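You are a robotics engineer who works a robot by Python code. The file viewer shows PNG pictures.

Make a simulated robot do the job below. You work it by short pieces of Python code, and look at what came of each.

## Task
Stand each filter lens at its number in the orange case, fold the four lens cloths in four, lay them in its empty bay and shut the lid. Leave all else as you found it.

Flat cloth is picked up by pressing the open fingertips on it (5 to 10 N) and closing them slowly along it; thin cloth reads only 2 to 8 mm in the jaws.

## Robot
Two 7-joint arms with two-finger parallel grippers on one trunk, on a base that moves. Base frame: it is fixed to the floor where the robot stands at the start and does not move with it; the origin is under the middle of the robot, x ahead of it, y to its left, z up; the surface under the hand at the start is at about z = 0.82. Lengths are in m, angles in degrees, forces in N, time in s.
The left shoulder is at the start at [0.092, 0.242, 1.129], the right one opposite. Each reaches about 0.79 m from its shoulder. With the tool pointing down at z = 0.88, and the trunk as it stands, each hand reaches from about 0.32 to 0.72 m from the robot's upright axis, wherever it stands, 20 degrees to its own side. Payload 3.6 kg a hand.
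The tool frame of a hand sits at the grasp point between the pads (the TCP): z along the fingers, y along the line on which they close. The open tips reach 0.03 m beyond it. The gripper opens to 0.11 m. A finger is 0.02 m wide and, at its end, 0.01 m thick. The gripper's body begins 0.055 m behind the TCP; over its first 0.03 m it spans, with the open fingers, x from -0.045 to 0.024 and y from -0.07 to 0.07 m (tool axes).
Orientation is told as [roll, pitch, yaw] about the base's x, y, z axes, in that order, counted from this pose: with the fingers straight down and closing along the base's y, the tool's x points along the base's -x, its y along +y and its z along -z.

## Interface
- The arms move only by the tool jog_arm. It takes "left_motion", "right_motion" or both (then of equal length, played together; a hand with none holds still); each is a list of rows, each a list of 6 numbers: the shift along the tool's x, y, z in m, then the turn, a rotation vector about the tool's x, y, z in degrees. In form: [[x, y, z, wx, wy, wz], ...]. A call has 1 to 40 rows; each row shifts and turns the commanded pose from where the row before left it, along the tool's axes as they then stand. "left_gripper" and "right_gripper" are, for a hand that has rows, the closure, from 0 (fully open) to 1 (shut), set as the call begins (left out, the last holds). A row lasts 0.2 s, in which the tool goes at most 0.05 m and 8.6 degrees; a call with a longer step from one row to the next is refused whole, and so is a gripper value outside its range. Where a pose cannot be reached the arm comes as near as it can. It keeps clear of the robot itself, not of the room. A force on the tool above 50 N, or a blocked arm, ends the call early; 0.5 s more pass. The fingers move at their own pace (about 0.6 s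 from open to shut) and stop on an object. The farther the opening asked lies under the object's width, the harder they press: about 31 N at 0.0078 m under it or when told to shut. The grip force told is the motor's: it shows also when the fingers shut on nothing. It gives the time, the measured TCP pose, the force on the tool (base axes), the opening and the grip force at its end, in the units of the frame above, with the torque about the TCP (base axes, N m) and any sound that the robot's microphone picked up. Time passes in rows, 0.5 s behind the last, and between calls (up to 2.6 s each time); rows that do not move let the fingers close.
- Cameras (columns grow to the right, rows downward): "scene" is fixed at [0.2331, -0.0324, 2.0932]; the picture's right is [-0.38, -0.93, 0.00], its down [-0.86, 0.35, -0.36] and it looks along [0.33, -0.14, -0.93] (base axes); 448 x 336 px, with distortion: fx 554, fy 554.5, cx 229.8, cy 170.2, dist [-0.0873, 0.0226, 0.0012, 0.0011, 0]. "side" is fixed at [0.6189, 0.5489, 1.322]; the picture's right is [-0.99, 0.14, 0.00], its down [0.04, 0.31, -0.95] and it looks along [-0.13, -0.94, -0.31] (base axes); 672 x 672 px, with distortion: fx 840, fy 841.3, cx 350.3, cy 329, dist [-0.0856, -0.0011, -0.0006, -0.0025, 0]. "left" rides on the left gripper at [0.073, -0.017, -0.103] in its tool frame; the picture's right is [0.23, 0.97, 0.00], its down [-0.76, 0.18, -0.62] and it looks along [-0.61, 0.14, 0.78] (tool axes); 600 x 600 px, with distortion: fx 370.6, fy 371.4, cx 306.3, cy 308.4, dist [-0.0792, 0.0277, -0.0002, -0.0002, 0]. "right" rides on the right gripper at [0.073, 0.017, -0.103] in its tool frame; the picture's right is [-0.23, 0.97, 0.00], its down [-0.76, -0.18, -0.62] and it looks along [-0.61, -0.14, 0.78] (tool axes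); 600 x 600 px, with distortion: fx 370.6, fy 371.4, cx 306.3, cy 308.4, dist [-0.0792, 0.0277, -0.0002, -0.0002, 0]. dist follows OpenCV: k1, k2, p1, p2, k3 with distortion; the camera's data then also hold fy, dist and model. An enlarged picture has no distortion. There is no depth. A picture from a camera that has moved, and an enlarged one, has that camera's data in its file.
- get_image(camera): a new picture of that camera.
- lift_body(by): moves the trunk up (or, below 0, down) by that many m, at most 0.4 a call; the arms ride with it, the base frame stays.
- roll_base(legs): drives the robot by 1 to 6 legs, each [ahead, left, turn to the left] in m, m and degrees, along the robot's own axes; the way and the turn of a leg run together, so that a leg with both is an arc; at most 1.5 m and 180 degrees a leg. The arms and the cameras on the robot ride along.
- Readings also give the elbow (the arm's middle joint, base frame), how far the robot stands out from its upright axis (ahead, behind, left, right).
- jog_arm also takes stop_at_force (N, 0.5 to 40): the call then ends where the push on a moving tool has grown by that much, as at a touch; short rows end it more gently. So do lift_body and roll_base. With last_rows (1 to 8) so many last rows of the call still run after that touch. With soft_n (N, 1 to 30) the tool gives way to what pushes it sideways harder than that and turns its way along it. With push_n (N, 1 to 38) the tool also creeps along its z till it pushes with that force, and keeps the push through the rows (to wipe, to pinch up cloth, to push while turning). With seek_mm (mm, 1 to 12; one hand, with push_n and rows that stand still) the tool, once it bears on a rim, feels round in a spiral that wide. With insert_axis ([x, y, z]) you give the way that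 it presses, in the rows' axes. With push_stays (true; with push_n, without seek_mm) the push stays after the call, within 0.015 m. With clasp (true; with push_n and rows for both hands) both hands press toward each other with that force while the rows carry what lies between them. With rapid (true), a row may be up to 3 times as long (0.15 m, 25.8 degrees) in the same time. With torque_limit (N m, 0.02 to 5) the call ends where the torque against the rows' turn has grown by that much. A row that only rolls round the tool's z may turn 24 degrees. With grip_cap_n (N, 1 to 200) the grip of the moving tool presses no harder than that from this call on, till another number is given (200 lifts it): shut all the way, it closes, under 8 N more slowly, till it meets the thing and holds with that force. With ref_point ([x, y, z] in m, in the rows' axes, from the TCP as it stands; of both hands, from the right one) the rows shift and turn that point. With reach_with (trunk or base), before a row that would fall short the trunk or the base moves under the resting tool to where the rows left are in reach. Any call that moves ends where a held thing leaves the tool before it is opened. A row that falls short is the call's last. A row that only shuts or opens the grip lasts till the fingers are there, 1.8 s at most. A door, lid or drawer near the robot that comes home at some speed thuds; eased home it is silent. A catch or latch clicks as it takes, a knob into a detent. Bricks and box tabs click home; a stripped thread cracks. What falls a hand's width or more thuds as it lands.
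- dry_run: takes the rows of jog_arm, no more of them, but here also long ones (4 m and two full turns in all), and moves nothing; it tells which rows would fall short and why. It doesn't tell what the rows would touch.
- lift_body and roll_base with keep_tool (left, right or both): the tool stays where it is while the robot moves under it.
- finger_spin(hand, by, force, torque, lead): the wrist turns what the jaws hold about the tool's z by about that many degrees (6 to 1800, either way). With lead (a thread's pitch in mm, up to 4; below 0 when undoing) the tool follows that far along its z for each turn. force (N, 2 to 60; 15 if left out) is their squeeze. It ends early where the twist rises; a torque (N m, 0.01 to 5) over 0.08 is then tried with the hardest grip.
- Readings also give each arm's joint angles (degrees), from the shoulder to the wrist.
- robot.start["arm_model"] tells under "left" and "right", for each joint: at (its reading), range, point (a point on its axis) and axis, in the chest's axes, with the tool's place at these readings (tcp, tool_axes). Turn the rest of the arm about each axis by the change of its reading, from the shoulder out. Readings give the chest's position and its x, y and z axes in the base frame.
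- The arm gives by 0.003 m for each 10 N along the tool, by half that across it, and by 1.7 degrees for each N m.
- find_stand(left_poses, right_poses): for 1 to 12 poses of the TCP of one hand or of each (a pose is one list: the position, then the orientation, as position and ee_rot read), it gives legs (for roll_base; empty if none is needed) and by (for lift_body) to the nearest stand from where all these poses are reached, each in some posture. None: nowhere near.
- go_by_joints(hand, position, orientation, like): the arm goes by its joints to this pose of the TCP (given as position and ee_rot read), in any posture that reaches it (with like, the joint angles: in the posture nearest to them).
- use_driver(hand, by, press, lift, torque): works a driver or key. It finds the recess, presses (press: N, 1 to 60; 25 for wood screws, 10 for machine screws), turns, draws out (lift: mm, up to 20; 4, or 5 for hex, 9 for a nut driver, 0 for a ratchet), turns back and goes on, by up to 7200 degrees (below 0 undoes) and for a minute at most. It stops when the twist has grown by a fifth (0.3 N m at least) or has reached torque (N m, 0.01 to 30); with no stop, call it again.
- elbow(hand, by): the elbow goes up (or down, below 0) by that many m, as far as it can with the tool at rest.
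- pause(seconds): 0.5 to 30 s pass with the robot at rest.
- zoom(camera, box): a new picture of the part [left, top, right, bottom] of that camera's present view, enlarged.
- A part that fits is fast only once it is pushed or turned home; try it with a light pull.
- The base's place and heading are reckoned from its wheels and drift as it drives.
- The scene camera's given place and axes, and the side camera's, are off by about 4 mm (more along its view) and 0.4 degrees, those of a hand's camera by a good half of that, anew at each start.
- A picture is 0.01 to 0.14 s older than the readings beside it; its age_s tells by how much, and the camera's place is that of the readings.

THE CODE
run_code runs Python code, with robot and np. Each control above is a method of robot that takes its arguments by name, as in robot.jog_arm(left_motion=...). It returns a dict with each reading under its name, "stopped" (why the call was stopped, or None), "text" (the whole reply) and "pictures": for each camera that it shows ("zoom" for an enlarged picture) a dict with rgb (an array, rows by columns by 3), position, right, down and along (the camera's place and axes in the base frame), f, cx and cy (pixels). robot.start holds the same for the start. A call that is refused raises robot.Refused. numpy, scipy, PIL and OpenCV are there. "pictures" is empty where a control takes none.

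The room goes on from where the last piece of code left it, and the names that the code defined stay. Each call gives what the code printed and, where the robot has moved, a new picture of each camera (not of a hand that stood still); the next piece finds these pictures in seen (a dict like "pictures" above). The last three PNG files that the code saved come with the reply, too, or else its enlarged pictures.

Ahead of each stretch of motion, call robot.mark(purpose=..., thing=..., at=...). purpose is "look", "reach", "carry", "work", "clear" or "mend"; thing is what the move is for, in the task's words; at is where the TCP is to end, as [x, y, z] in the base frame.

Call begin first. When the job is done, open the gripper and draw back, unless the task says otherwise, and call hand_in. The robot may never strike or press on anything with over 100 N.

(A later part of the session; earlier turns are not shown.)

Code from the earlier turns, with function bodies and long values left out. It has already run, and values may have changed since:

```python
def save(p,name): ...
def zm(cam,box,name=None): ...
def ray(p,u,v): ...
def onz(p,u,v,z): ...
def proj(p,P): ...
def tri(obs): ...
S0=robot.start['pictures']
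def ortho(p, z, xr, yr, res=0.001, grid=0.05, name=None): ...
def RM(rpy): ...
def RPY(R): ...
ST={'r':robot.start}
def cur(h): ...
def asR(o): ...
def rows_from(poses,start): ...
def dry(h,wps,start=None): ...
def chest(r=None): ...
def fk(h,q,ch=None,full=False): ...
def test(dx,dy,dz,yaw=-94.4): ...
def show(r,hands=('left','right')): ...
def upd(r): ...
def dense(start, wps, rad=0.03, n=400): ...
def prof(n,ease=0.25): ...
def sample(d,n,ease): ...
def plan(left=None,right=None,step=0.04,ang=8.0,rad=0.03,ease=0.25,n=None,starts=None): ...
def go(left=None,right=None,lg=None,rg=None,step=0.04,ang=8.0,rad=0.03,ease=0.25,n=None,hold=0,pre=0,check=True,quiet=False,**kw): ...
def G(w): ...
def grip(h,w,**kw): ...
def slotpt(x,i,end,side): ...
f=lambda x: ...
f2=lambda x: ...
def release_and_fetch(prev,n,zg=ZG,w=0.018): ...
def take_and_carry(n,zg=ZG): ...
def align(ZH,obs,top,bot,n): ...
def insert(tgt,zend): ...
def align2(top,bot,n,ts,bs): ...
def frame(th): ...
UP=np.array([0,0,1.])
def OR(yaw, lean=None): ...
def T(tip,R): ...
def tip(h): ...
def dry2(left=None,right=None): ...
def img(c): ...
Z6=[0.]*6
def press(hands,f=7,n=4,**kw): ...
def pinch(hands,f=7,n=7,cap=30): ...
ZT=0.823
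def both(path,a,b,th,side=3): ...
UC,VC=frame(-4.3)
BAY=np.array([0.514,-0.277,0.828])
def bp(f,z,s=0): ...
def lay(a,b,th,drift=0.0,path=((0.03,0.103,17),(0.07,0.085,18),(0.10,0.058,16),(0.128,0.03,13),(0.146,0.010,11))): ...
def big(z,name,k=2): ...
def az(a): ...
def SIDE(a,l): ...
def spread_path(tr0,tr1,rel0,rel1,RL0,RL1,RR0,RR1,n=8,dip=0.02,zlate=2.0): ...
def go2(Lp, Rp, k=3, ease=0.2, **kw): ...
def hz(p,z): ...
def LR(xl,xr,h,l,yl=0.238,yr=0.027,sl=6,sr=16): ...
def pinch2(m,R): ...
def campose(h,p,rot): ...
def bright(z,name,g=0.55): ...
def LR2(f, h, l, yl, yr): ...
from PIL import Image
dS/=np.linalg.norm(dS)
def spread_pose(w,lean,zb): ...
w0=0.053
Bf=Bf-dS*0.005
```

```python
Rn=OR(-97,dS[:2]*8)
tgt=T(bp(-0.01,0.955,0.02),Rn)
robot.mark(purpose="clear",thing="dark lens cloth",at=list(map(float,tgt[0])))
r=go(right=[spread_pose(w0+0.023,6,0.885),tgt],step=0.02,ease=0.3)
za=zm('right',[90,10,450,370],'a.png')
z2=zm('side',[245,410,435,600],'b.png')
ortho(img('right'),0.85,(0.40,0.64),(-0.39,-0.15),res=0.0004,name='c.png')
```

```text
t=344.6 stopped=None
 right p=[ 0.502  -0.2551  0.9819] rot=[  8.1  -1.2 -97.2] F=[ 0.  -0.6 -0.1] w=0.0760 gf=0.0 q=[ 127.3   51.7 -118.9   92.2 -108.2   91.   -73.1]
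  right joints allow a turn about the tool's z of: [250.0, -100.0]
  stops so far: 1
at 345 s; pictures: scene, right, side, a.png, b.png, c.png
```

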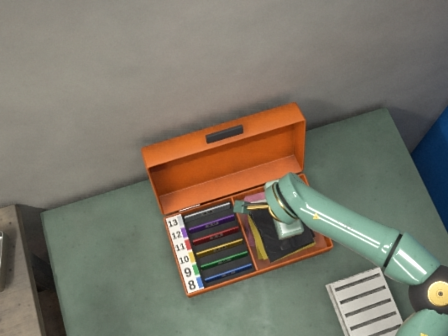

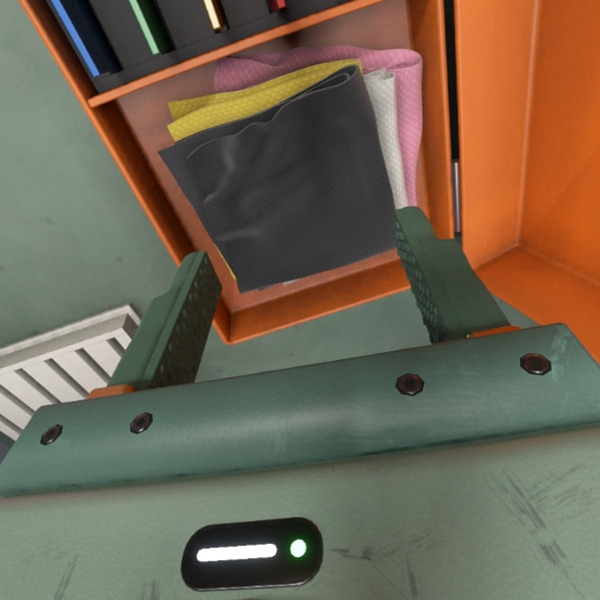

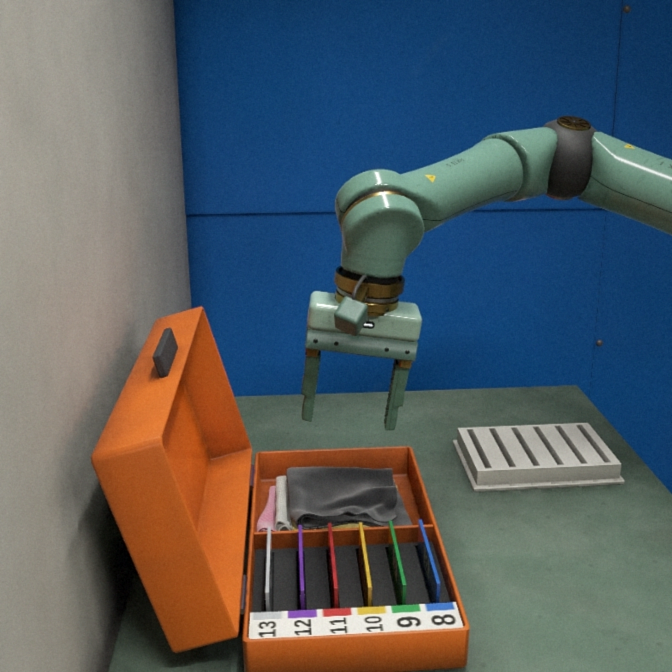

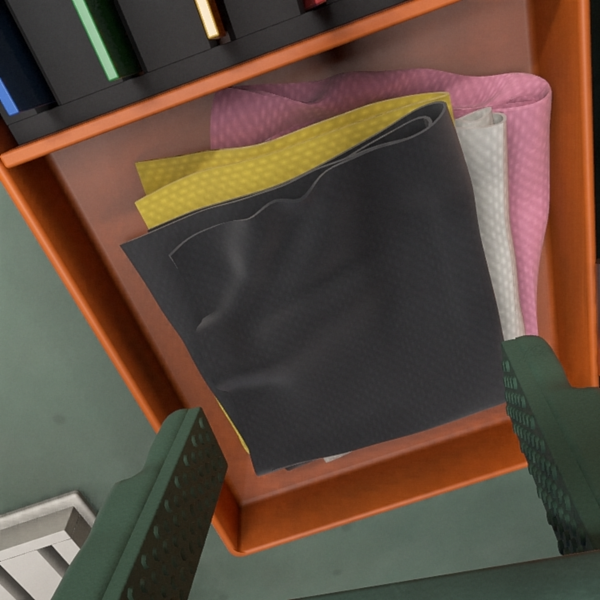

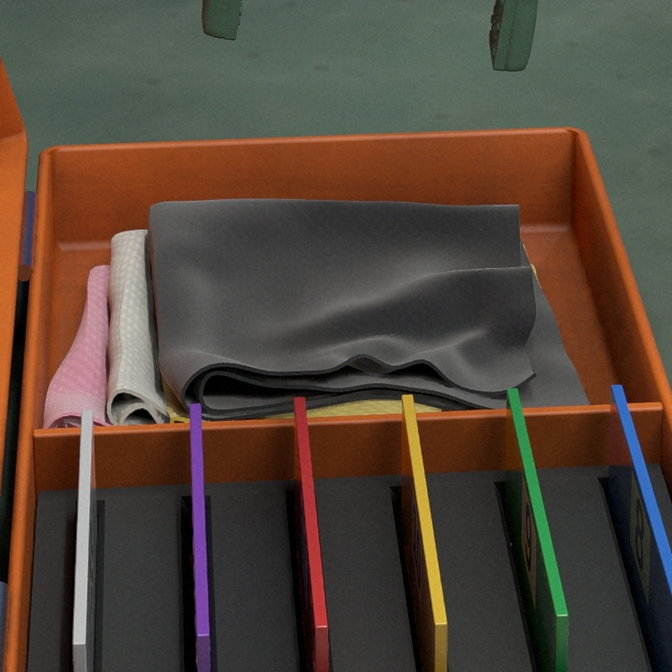

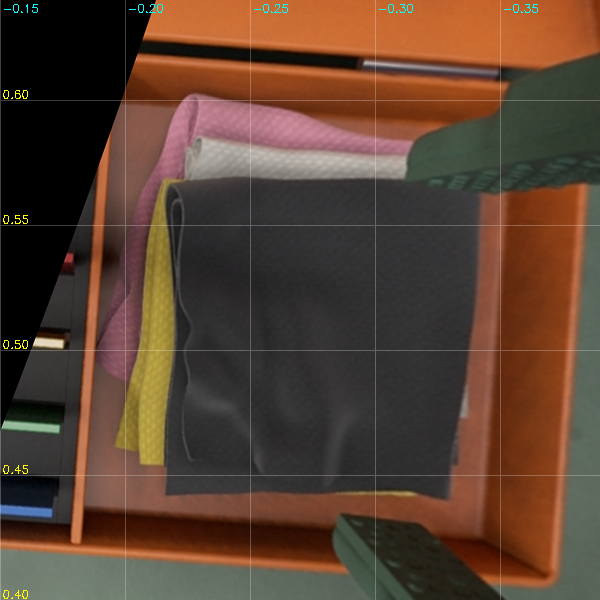

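```python
zs=zm('side',[80,290,280,490],'a.png')
zc=zm('scene',[135,85,315,265],'b.png')
zs2=zm('side',[70,400,342,672],'c.png')
```

```text
at 345 s; pictures: a.png, b.png, c.png
```

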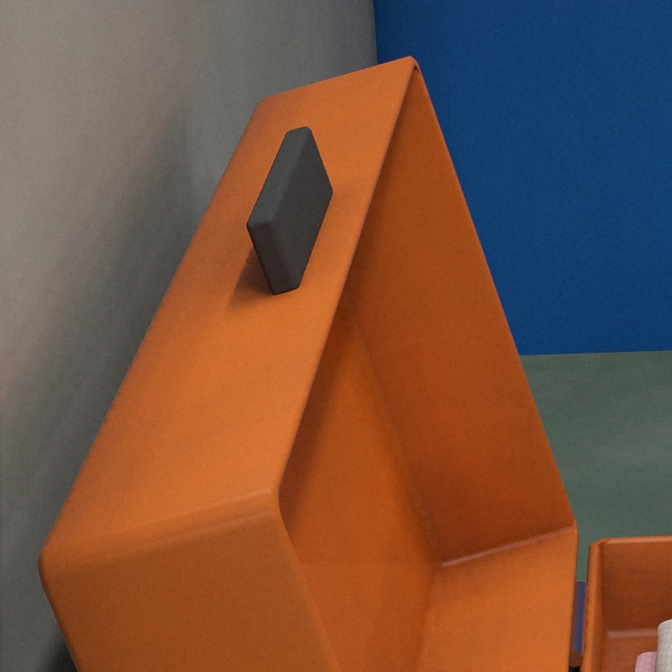

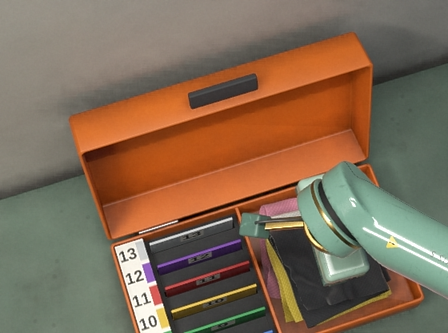

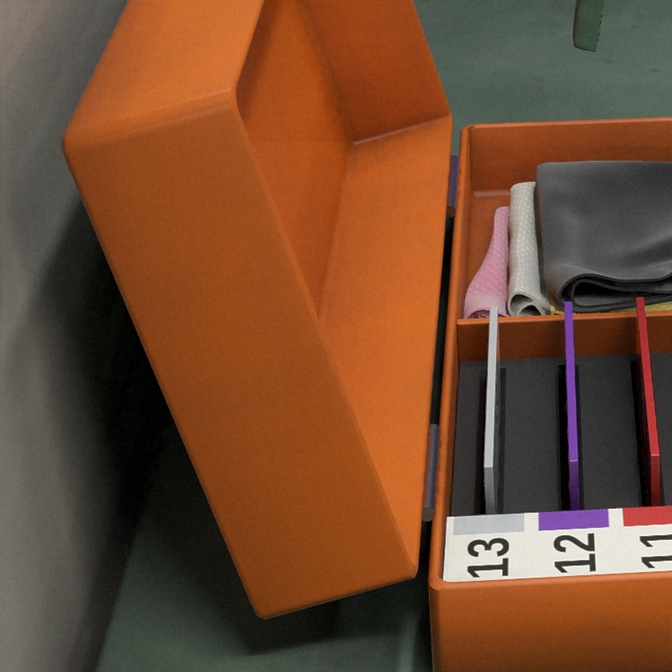

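```python
zt=zm('scene',[195,105,255,150],'a.png')
print(zt['rgb'].shape)
def cs(P): 
    d=P-np.r_[BAY[:2],0]; return np.round([d@UC,d@VC,P[2]],4)
pts={'rim far':((415,60),(373,64)),'rim near':((273,493),(79,151)),'top far':((258,100),(354,33)),'top near':((40,560),(70,116)),'lid hinge-side far':((577,530),(368,163))}
for k,(a,b) in pts.items():
    P,e=tri([(zs,*a),(zc,*b)]); print(k,P,e,cs(P))
for k,(a,b) in {'lid hinge-side near':((417,575),(112,240)),'case back near':((431,585),(112,245)),'hinge near end':((428,515),(139,231)),'hinge near other':((435,426),(178,221))}.items():
    P,e=tri([(zs2,*a),(zc,*b)]); print(k,P,e,cs(P))
```

```text
(333, 448, 3)
rim far [ 0.6525 -0.3757  1.0493] [0.0029, 0.0029] [ 0.1455 -0.0881  1.0493]
rim near [ 0.6766 -0.031   1.0517] [0.0018, 0.0018] [0.1437 0.2575 1.0517]
top far [ 0.7044 -0.3767  1.0363] [0.0046, 0.0046] [ 0.1973 -0.0852  1.0363]
top near [ 0.7282 -0.0355  1.0362] [0.0028, 0.0028] [0.1955 0.2569 1.0362]
lid hinge-side far [ 0.6013 -0.3694  0.8709] [0.006, 0.006] [ 0.094  -0.0856  0.8709]
lid hinge-side near [ 0.6268 -0.03    0.8682] [0.0027, 0.0027] [0.0939 0.2547 0.8682]
case back near [ 0.6219 -0.0279  0.8651] [0.003, 0.003] [0.0889 0.2565 0.8651]
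hinge near end [ 0.6239 -0.065   0.8666] [0.0012, 0.0012] [0.0937 0.2196 0.8666]
hinge near other [ 0.6187 -0.1153  0.8682] [0.0028, 0.0028] [0.0923 0.1691 0.8682]
at 345 s; pictures: a.png
```

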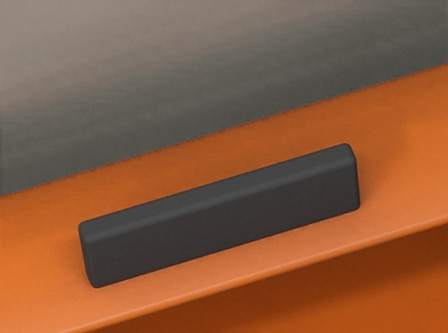

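```python
pts={'tab near top-front':((270,222),(84,240)),'tab near base-front':((298,289),(94,289)),'tab far top-front':((310,128),(354,157)),'tab far base-front':((333,193),(360,207)),'tab near top-back':((247,225),(79,223)),'tab far top-back':((287,131),(348,143))}
H=np.array([0.0925,0.867])
for k,(a,b) in pts.items():
    P,e=tri([(zs,*a),(zt,*b)]); c=cs(P); d=np.array([c[0],c[2]])-H
    th=np.radians(105.8); u=np.array([-np.cos(th),np.sin(th)]); n=np.array([np.sin(th),np.cos(th)])
    print(k,P,e,c,'along',round(d@u,4),'up',round(d@n,4))
for k,c in {'rim':(0.1446,1.0505),'top':(0.1964,1.0362)}.items():
    d=np.array(c)-H; print(k,d@u,d@n,np.degrees(np.arctan2(d[1],-d[0])))
print(ST['r']['text'])
```

```text
tab near top-front [ 0.6848 -0.1645  1.0681] [0.0028, 0.0028] [0.1619 0.125  1.0681] along 0.2124 up 0.012
tab near base-front [ 0.6785 -0.1642  1.0487] [0.003, 0.003] [0.1556 0.1248 1.0487] along 0.192 up 0.0112
tab far top-front [ 0.6791 -0.2427  1.0691] [0.0025, 0.0025] [0.1621 0.0466 1.0691] along 0.2134 up 0.0119
tab far base-front [ 0.6734 -0.2426  1.0486] [0.0028, 0.0028] [0.1564 0.0463 1.0486] along 0.1921 up 0.012
tab near top-back [ 0.6907 -0.1652  1.0672] [0.003, 0.003] [0.1678 0.1247 1.0672] along 0.2131 up 0.0179
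tab far top-back [ 0.685  -0.2432  1.068 ] [0.0033, 0.0033] [0.168  0.0466 1.068 ] along 0.214 up 0.0179
rim 0.19075280268343778 0.0001681321309304003 105.8505012711356
top 0.19109720217267076 0.05390463172842758 121.55267919296942
clock: 344.6
left_position: [0.3895, 0.3512, 1.0694]
left_ee_rot: [-0.2, 0.0, 84.3]
left_ft_force: [-0.1, 0.1, 0.1]
left_wrist_torque: [-0.02, -0.01, -0.01]
left_grip_width: 0.0223
left_grip_force: 0.0
left_joint angles: [146.8, 52.9, -121.8, 111.3, -97.2, 104.9, -78.6]
left_elbow: [0.1831, 0.556, 1.263]
right_position: [0.502, -0.2551, 0.9819]
right_ee_rot: [8.1, -1.2, -97.2]
right_ft_force: [0.0, -0.6, -0.1]
right_wrist_torque: [0.08, 0.02, 0.02]
right_grip_width: 0.076
right_grip_force: 0.0
right_joint angles: [127.3, 51.7, -118.9, 92.2, -108.2, 91.0, -73.1]
right_elbow: [0.2259, -0.391, 1.206]
right joints allow a turn about the tool's z of: [250.0, -100.0]
trunk travel left (down, up): [-0.244, 0.519]
robot x, y, heading: [-0.0667, 0.0753, 0.0]
stands out: [0.62, 0.32, 0.55, 0.54]
chest position: [0.0075, 0.08, 1.1303]
chest axes: [[0.9791, 0.0019, -0.2032], [-0.002, 1.0, -0.0001], [0.2032, 0.0005, 0.9791]]
stops so far: 1
at 345 s; pictures: none, as the robot has not moved
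```

```python
SM=0.0857
def lidpt(th,along=0.207,up=0.015,s_=None):
    t=np.radians(th); u=np.array([-np.cos(t),np.sin(t)]); n=np.array([np.sin(t),np.cos(t)])
    q=H+along*u+up*n
    return bp(q[0],q[1],SM if s_ is None else s_)
def lidR(al): return OR(-184.3,-UC[:2]*(90-al))
def lidpose(th,al,back=0,**k):
    R=lidR(al); return (lidpt(th,**k)-R[:,2]*(0.024+back),R)
def alf(th): return 49+(63-49)*th/105.8
print(lidpose(105.8,63))
pre=lidpose(105.8,63,0.04)
mid=T(bp(0.03,1.06,0.06),OR(-150,-UC[:2]*20))
W=[mid,pre,lidpose(105.8,63)]+[lidpose(t,alf(t)) for t in np.arange(100,-1,-10)]
dry2(right=W)
# wall from the scene picture
pc=img('scene')
for uv in [(42,211),(140,183),(310,130),(385,108)]:
    P=onz(pc,*uv,ZT); print(P,cs(P))
ps=img('side')
for uv in [(110,660),(125,600)]:
    P=onz(ps,*uv,ZT); print(P,cs(P))
```

```text
(array([ 0.6724, -0.203 ,  1.0835]), array([[ 0.8885, -0.075 ,  0.4527],
       [-0.0668, -0.9972, -0.034 ],
       [ 0.454 , -0.    , -0.891 ]]))
right hand would fall short: row 14 (row 14: joint 3, 4, 5 at its end (1 is at the shoulder); short by 0.024 m and 1.0 degrees; another posture of the arm reaches the last pose; with reach_with the robot looks for a place from which the rows are in reach)
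[0.7594 0.2422 0.823 ] [0.2058 0.5362 0.823 ]
[ 0.737  -0.0019  0.823 ] [0.2017 0.291  0.823 ]
[ 0.7086 -0.4467  0.823 ] [ 0.2068 -0.1546  0.823 ]
[ 0.6921 -0.6543  0.823 ] [ 0.2059 -0.3629  0.823 ]
[ 0.7424 -0.0703  0.823 ] [0.2122 0.2232 0.823 ]
[ 0.7382 -0.1573  0.823 ] [0.2146 0.1361 0.823 ]
at 345 s; pictures: scene, side
```

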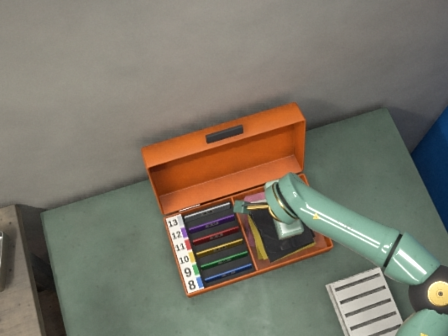

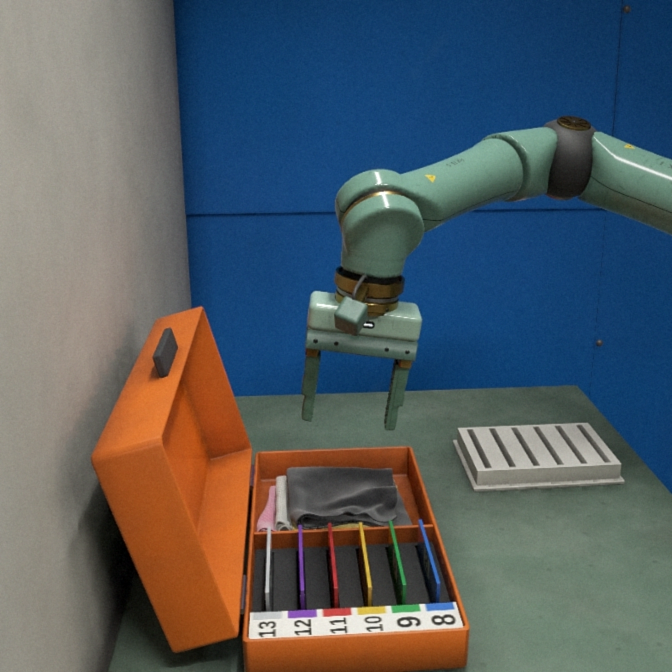

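```python
for a0,a1 in [(60,54),(60,57),(60,60),(60,63)]:
    alf=lambda th: a1+(a0-a1)*th/105.8
    W=[mid,lidpose(105.8,a0,0.04),lidpose(105.8,a0)]+[lidpose(t,alf(t)) for t in np.arange(100,-1,-10)]+[lidpose(-2,a1),lidpose(0,a1,0.03)]
    print(a0,a1); dry2(right=W)
print(robot.start['arm_model']['right'])
```

```text
60 54
every row is in reach
60 57
every row is in reach
60 60
every row is in reach
60 63
every row is in reach
{'at': [129.68, 51.72, -66.11, 132.25, -96.96, 138.85, -140.41], 'range': [[-66.0, 170.0], [-23.0, 147.0], [-147.0, 147.0], [2.0, 144.0], [-164.0, 164.0], [-164.0, 164.0], [-172.0, 172.0]], 'point': [[0.0193, -0.1736, 0.0002], [0.0193, -0.2416, 0.0002], [0.064, -0.3151, 0.0373], [0.1766, -0.47, 0.1462], [0.1831, -0.3885, 0.1978], [0.1629, -0.203, 0.2573], [0.174, -0.2028, 0.2034]], 'axis': [[0.0, -1.0, 0.0001], [0.6389, -0.0001, -0.7693], [0.4766, -0.7849, 0.3959], [-0.8287, -0.2508, 0.5004], [-0.1032, 0.9471, 0.3037], [-0.4375, 0.672, -0.5975], [0.2009, 0.0041, -0.9796]], 'slides': [False, False, False, False, False, False, False], 'tcp': [0.2011, -0.2023, 0.0712], 'tool_axes': [[-0.9796, 0.0048, -0.2008], [0.0039, 1.0, 0.0049], [0.2009, 0.0041, -0.9796]]}
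at 345 s; pictures: scene, side
```

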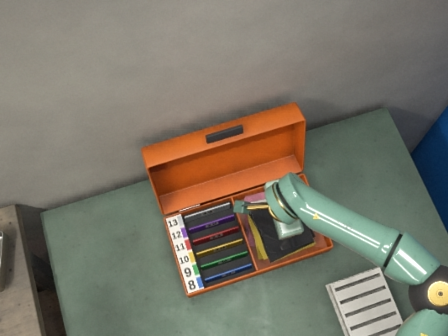

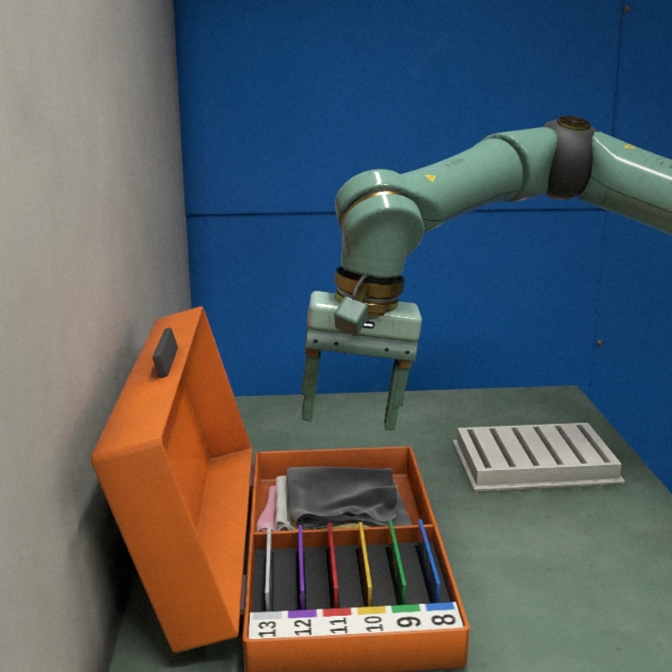

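```python
alf=lambda th: 56+(60-56)*th/105.8
gp=lidpose(105.8,60)
robot.mark(purpose="reach",thing="lid of the orange case (its tab)",at=list(map(float,gp[0])))
r=go(right=[mid,lidpose(105.8,60,0.035)],rg=G(0.102),step=0.035,rad=0.05)
za=zm('right',[120,60,480,420],'a.png')
zs=zm('side',[110,270,250,410],'b.png')
```

```text
t=348.0 stopped=None
 right p=[ 0.6524 -0.202   1.1134] rot=[  0.   30.1 175.8] F=[ 0.  -0.6 -0.2] w=0.1021 gf=0.0 q=[ 124.3   30.9 -103.9   58.5 -113.3   86.1    7.1]
  right joints allow a turn about the tool's z of: [170.0, -180.0]
  stops so far: 1
at 348 s; pictures: scene, right, side, a.png, b.png
```

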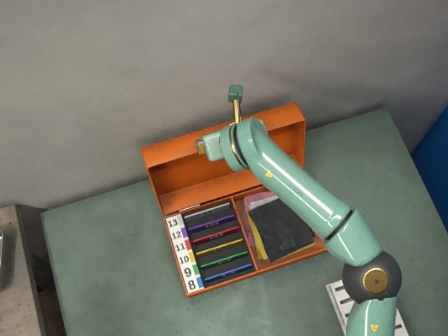

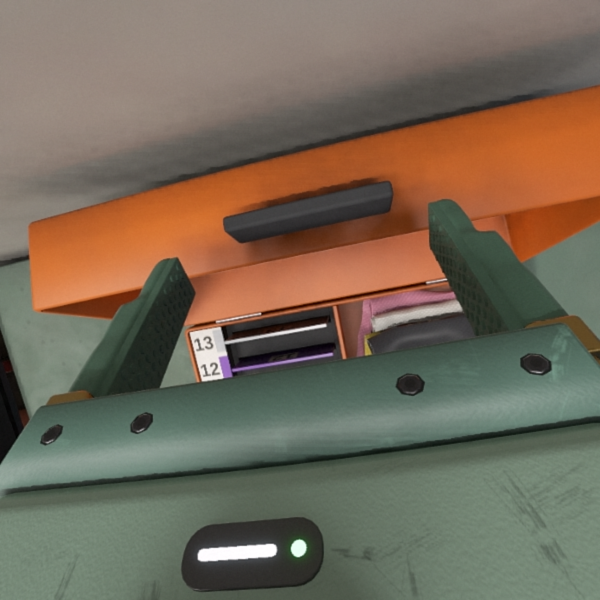

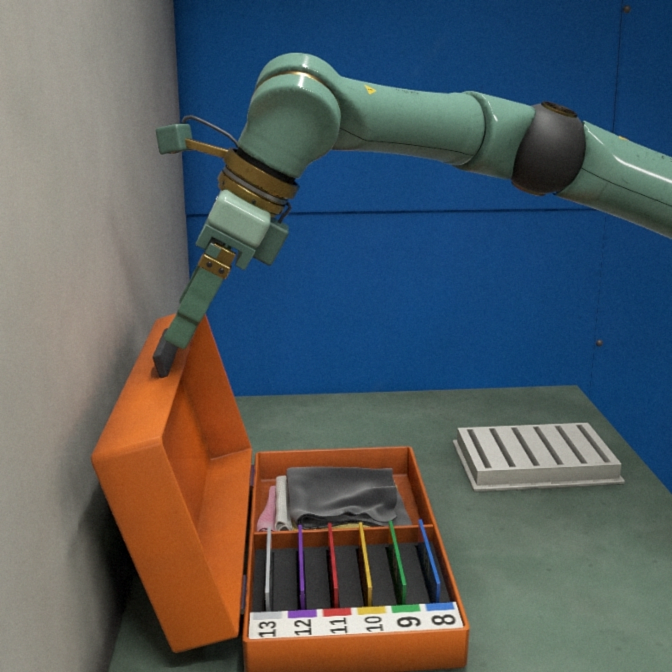

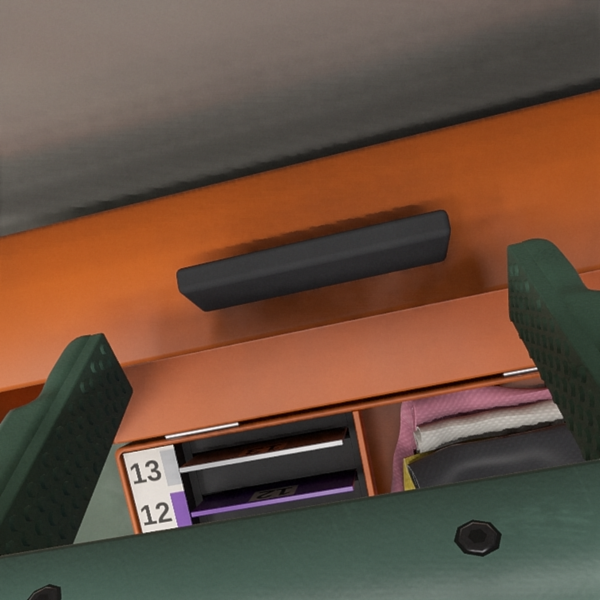

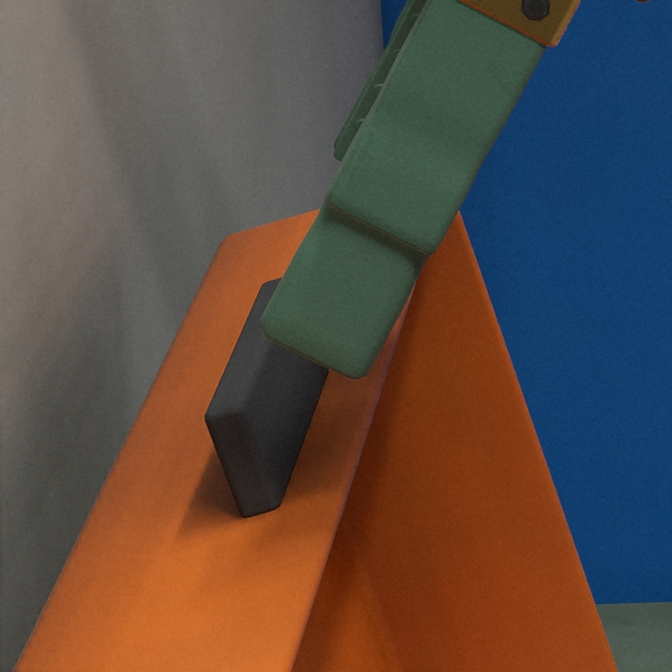

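```python
p,R=cur('right')
for nm,a,b in [('tab near top-back',(177,270),(205,416)),('tab near top-front',(180,288),(240,412)),('tab near base-front',(204,312),(282,509))]:
    P,e=tri([(za,*a),(zs,*b)]); print(nm,P,e,cs(P),'tool',np.round(R.T@(P-p),4))
for nm,a in [('near top-back',(177,270)),('far top-back',(446,209))]:
    P=onz(za,*a,1.0675); print(nm,cs(P),'tool',np.round(R.T@(P-p),4))
# where the near fingertip's outer corners should show in the side zoom
for x in (0.01,-0.01):
    P=p+R@np.array([x,-0.061,0.03]); print(x,proj(zs,P))
for x in (0.01,-0.01):
    P=p+R@np.array([x,-0.051,0.03]); print(x,proj(za,P))
g=lidpose(105.8,60)
for x in (0.01,-0.01):
    P=g[0]+R@np.array([x,-0.040,0.03]); print('grip',x,proj(zs,P))
print(proj(zs,lidpt(105.8,s_=0.125)))
```

```text
tab near top-back [ 0.6933 -0.1674  1.0679] [0.0004, 0.0004] [0.1706 0.1227 1.0679] tool [ 0.0103 -0.0375  0.0585]
tab near top-front [ 0.6874 -0.167   1.0686] [0.0002, 0.0002] [0.1647 0.1227 1.0686] tool [ 0.0055 -0.0375  0.055 ]
tab near base-front [ 0.6809 -0.1664  1.0491] [0.0001, 0.0001] [0.1581 0.1228 1.0491] tool [-0.0099 -0.0376  0.0685]
near top-back [0.1702 0.1228 1.0675] tool [ 0.0097 -0.0375  0.0587]
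far top-back [0.1703 0.0446 1.0675] tool [0.0098 0.0406 0.0587]
0.01 [[259.1728 329.9201]]
-0.01 [[360.3991 380.5932]]
0.01 [[107.769  328.3042]]
-0.01 [[139.1343 389.6269]]
grip 0.01 [[183.2011 452.3771]]
grip -0.01 [[281.1042 500.473 ]]
[[247.0886 448.732 ]]
at 348 s; pictures: none, as the robot has not moved
```

```python
for nm,a,b in [('h1',(165,437),(428,513)),('h2',(240,425),(435,428))]:
    P,e=tri([(za,*a),(zs2,*b)]); print(nm,P,e,cs(P))
H=np.array([0.0948,0.8672]); SM=0.0838
print(cs(lidpt(105.8,0.213,0.018)),cs(lidpt(105.8,0.192,0.011)))
r=go(right=[lidpose(105.8,60,along=0.2065)],step=0.012,stop_at_force=4)
zs=zm('side',[110,290,230,410],'b.png')
```

```text
h1 [ 0.6261 -0.0654  0.8675] [0.0012, 0.0012] [0.096  0.2194 0.8675]
h2 [ 0.6218 -0.1169  0.8674] [0.0005, 0.0005] [0.0955 0.1678 0.8674]
[0.1701 0.0838 1.0673] [0.1577 0.0838 1.049 ]
t=349.9 stopped=None
 right p=[ 0.674  -0.2053  1.0829] rot=[  0.1  30.1 175.9] F=[-0.1 -0.3 -0.2] w=0.1021 gf=0.0 q=[ 119.7   28.1 -103.2   51.8 -112.5   82.3    5.1]
  right joints allow a turn about the tool's z of: [170.0, -180.0]
  stops so far: 1
at 350 s; pictures: scene, right, side, b.png
```

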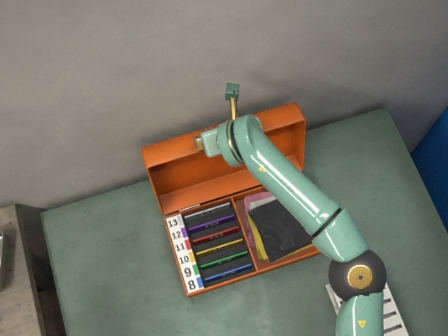

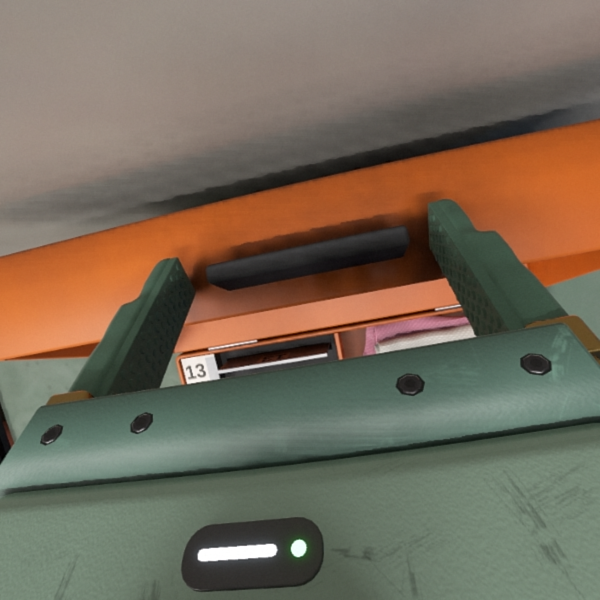

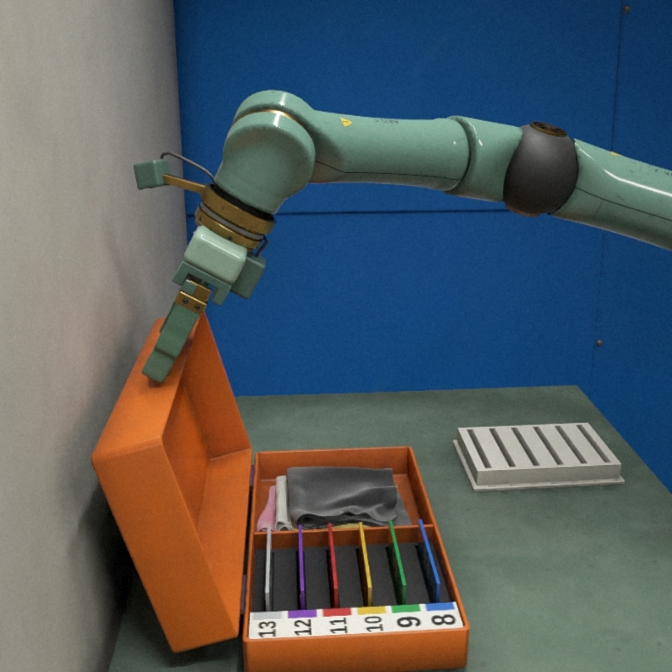

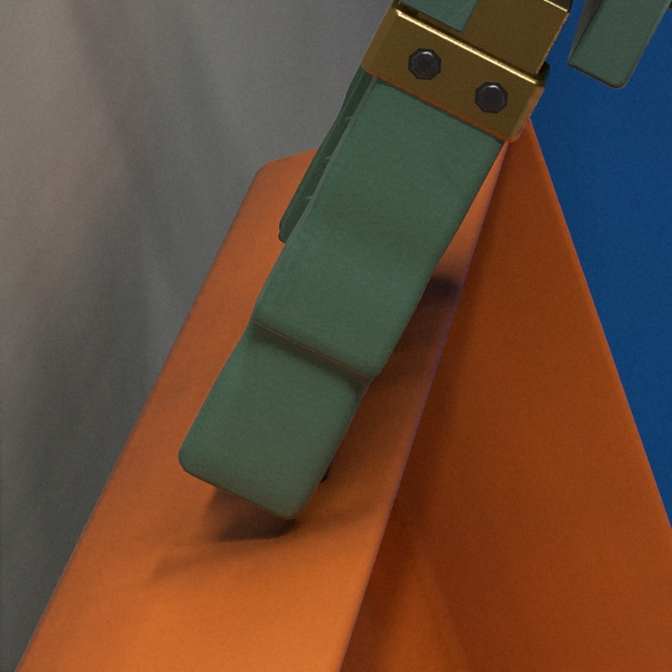

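```python
r=upd(robot.jog_arm(right_motion=[Z6]*3,right_gripper=1.0,grip_cap_n=11)); show(r,['right'])
robot.mark(purpose="work",thing="lid of the orange case",at=list(map(float,lidpose(0,56,along=0.2065)[0])))
if 0.072<r['right_grip_width']<0.085:
    r=go(right=[lidpose(t,alf(t),along=0.2065) for t in np.linspace(101,72,7)],step=0.016,rad=0.005,ease=0.25)
    print(r['right_wrist_torque'])
zs=zm('side',[160,270,340,450],'b.png')
```

```text
t=352.2 stopped=None
 right p=[ 0.6737 -0.2065  1.0834] rot=[ -0.1  30.  175.4] F=[-0.7 -3.9  0. ] w=0.0800 gf=9.0 q=[ 119.7   28.  -103.2   51.5 -112.6   82.6    5.2]
  left_mean force: [-0.09, 0.04, -0.07]
  right_mean force: [-0.12, -1.73, -0.15]
  right joints allow a turn about the tool's z of: [170.0, -180.0]
  stops so far: 1
t=354.6 stopped=None
 right p=[ 0.5533 -0.1971  1.0873] rot=[ -0.2  31.5 175.7] F=[ 0.3 -5.5 -1.9] w=0.0800 gf=9.9 q=[ 128.6   48.6 -105.    96.2 -122.3   87.6   27.4]
  right joints allow a turn about the tool's z of: [170.0, -200.0]
  stops so far: 1
[0.07, 0.0, 0.13]
at 355 s; pictures: scene, right, side, b.png
```

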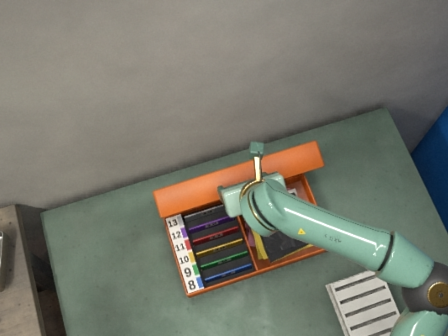

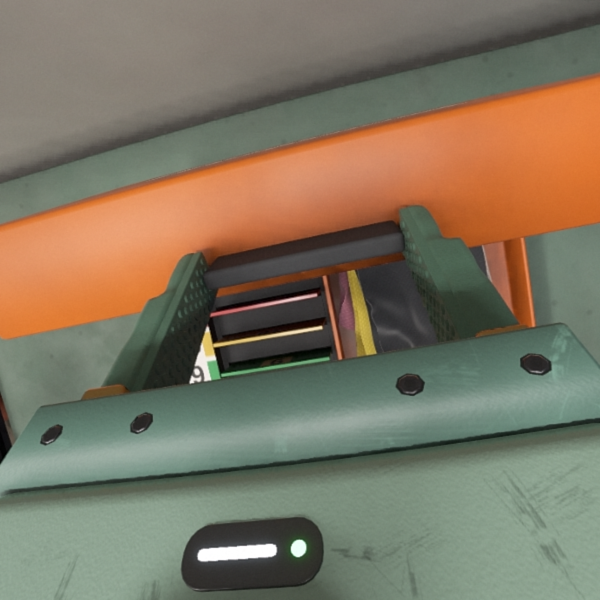

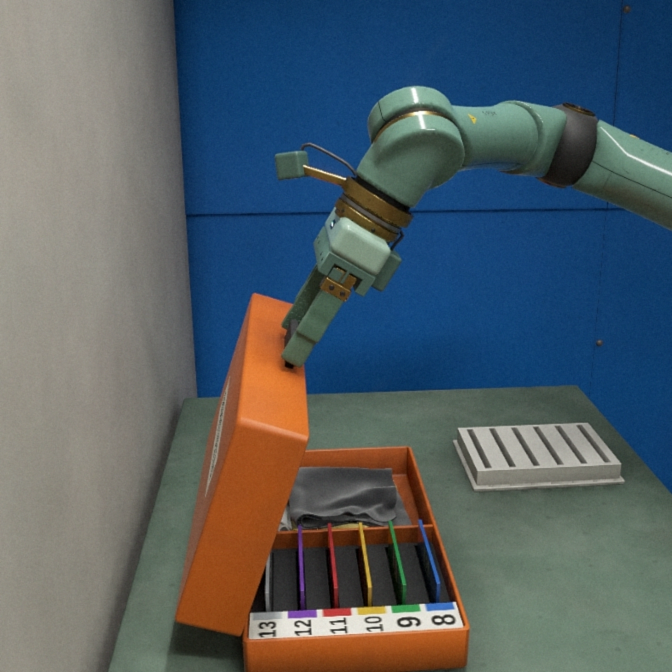

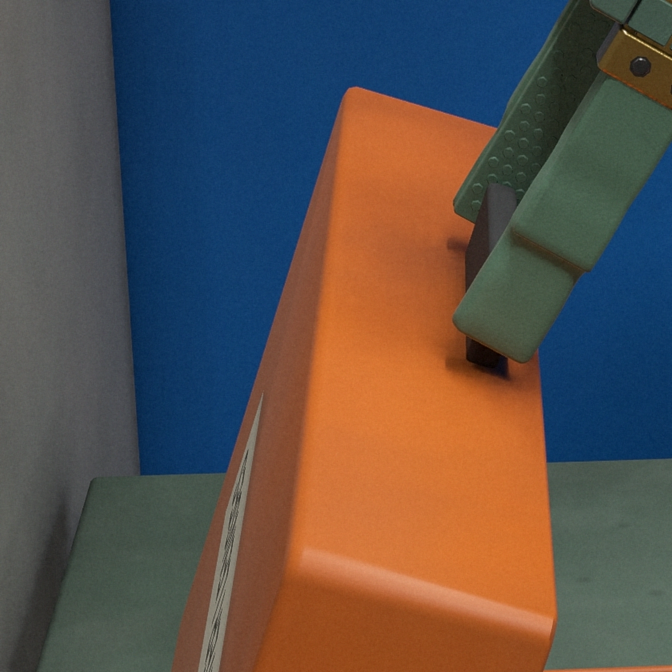

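```python
SM=0.0826
r=go(right=[lidpose(t,alf(t),along=0.2060) for t in np.linspace(67,14,12)],step=0.018,rad=0.005,ease=0.25)
print(r['right_wrist_torque'])
zs=zm('side',[340,440,520,620],'b.png')
za=zm('right',[160,150,460,450],'a.png')
```

```text
t=358.1 stopped=None
 right p=[ 0.4054 -0.1844  0.9524] rot=[  0.1  33.4 175.5] F=[-0.7 -1.2 -0.9] w=0.0800 gf=8.8 q=[ 120.8   64.9 -115.   137.1 -149.1   86.5   58.4]
  right joints allow a turn about the tool's z of: [130.0, -250.0]
  stops so far: 1
[-0.02, -0.01, -0.24]
at 358 s; pictures: scene, right, side, b.png, a.png
```

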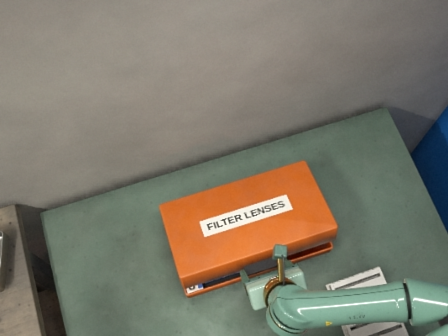

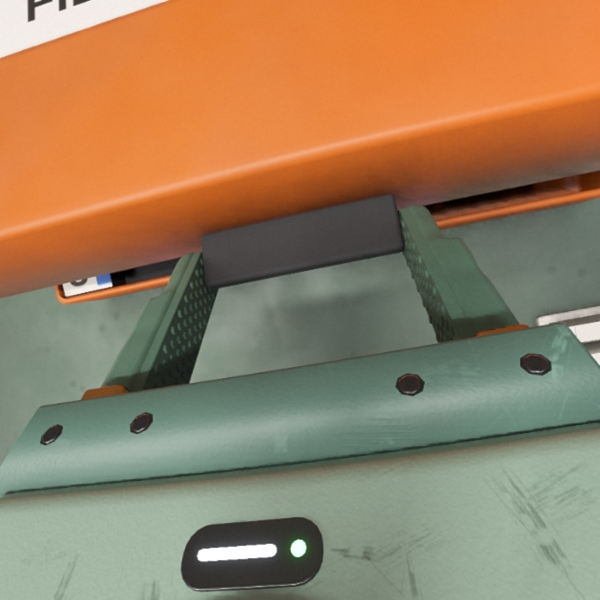

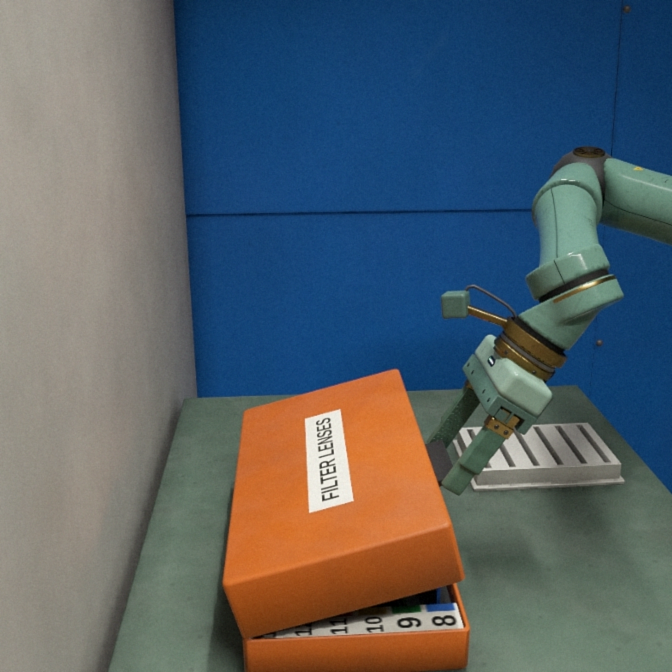

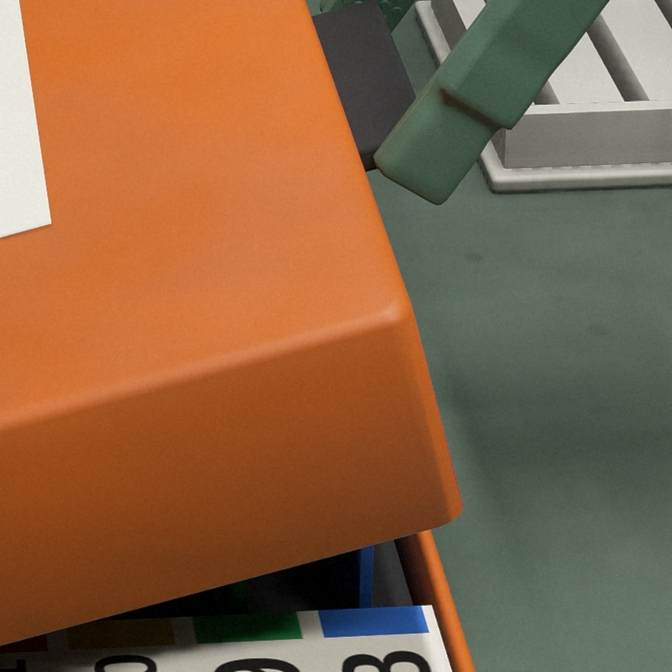

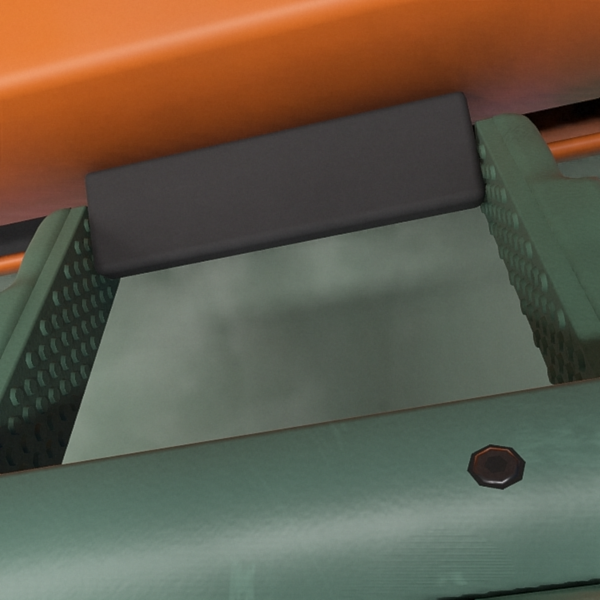

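```python
r=go(right=[lidpose(t,56.5,along=0.2060) for t in np.linspace(11,-1.5,6)],step=0.006,rad=0.003,ease=0.15,stop_at_force=5)
print(r['right_wrist_torque'], cs(cur('right')[0]+cur('right')[1][:,2]*0.024))
zs=zm('side',[220,420,490,672],'b.png')
za=zm('right',[0,100,600,400],'a.png')
```

```text
t=361.4 stopped=stopped in row 11 (right hand): the force on the tool changed by as much as was asked; the commanded pose now lies on the row's line, as far along as the tool got
 right p=[ 0.3957 -0.1841  0.9001] rot=[  0.1  33.7 175.8] F=[-1.2 -0.3  1.2] w=0.0800 gf=9.4 q=[ 112.9   64.2 -119.3  137.4 -159.9   82.5   65.5]
  right joints allow a turn about the tool's z of: [120.0, -250.0]
  heard: thud
  stops so far: 1
  stopped in row 11 (right hand): the force on the tool changed by as much as was asked; the commanded pose now lies on the row's line, as far along as the tool got
[-0.11, 0.02, -0.06] [-0.1116  0.0837  0.8801]
at 361 s; pictures: scene, right, side, b.png, a.png
```

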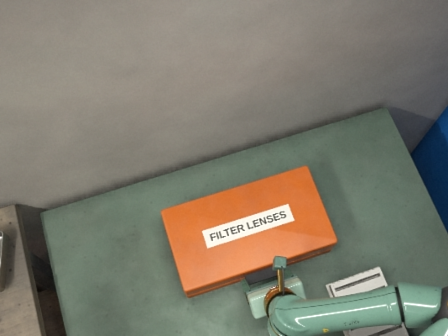

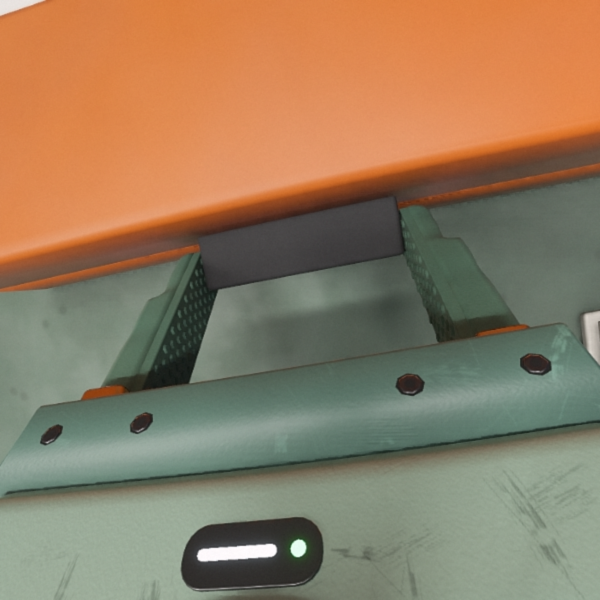

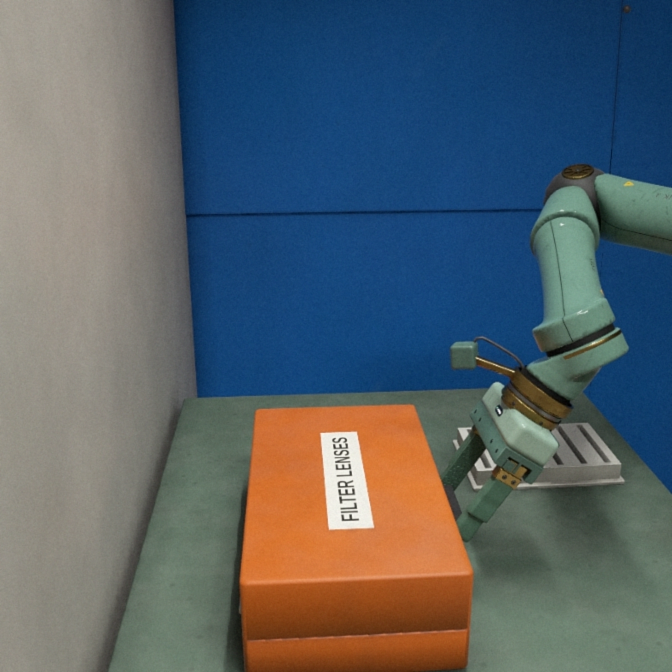

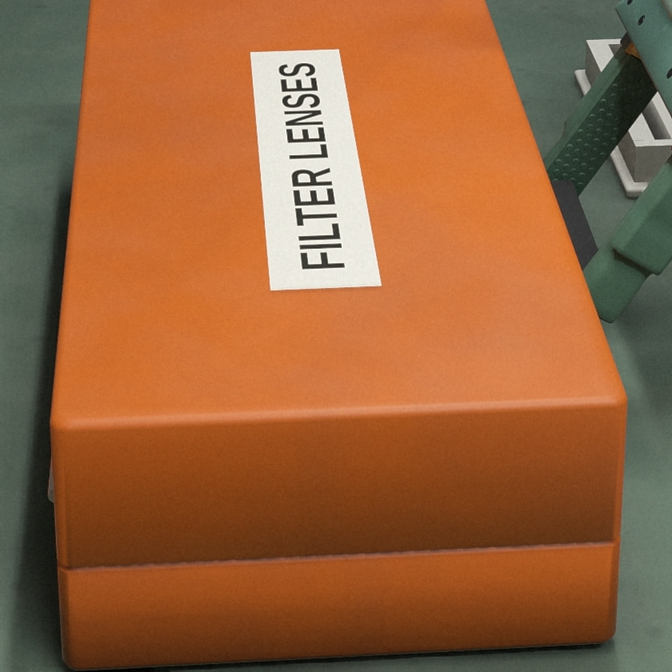

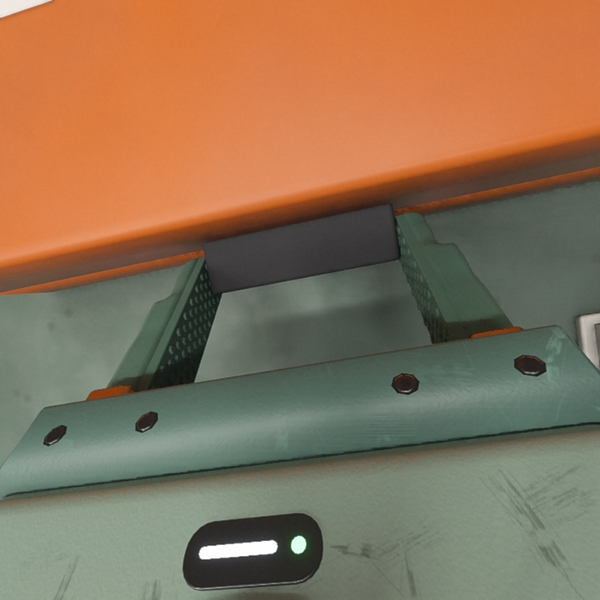

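```python
p,R=cur('right')
w1=(p-UC*0.012+UP*0.03,R)
w2=(np.array([0.345,-0.27,1.075]),OR(-170,-UC[:2]*10))
dry2(right=[w1,w2])
robot.mark(purpose="clear",thing="lid of the orange case",at=list(map(float,w2[0])))
r=go(right=[w1,w2],rg=0.0,pre=2,grip_cap_n=200,step=0.03)
zs=zm('side',[200,372,500,672],'b.png')
za=zm('scene',[130,130,430,336],'a.png')
Image.fromarray(np.hstack([S0['scene']['rgb'],img('scene')['rgb']])).resize((1344,504),Image.LANCZOS).save('c.png')
```

```text
every row is in reach
t=364.4 stopped=None
 right p=[ 0.3457 -0.2713  1.0747] rot=[   2.5    9.6 -169.8] F=[ 0.  -0.3 -0.4] w=0.1099 gf=0.1 q=[ 145.9   76.4 -111.6  124.1 -117.4  118.5   -3.2]
  right joints allow a turn about the tool's z of: [180.0, -170.0]
  stops so far: 1
at 364 s; pictures: scene, right, side, b.png, a.png, c.png
```

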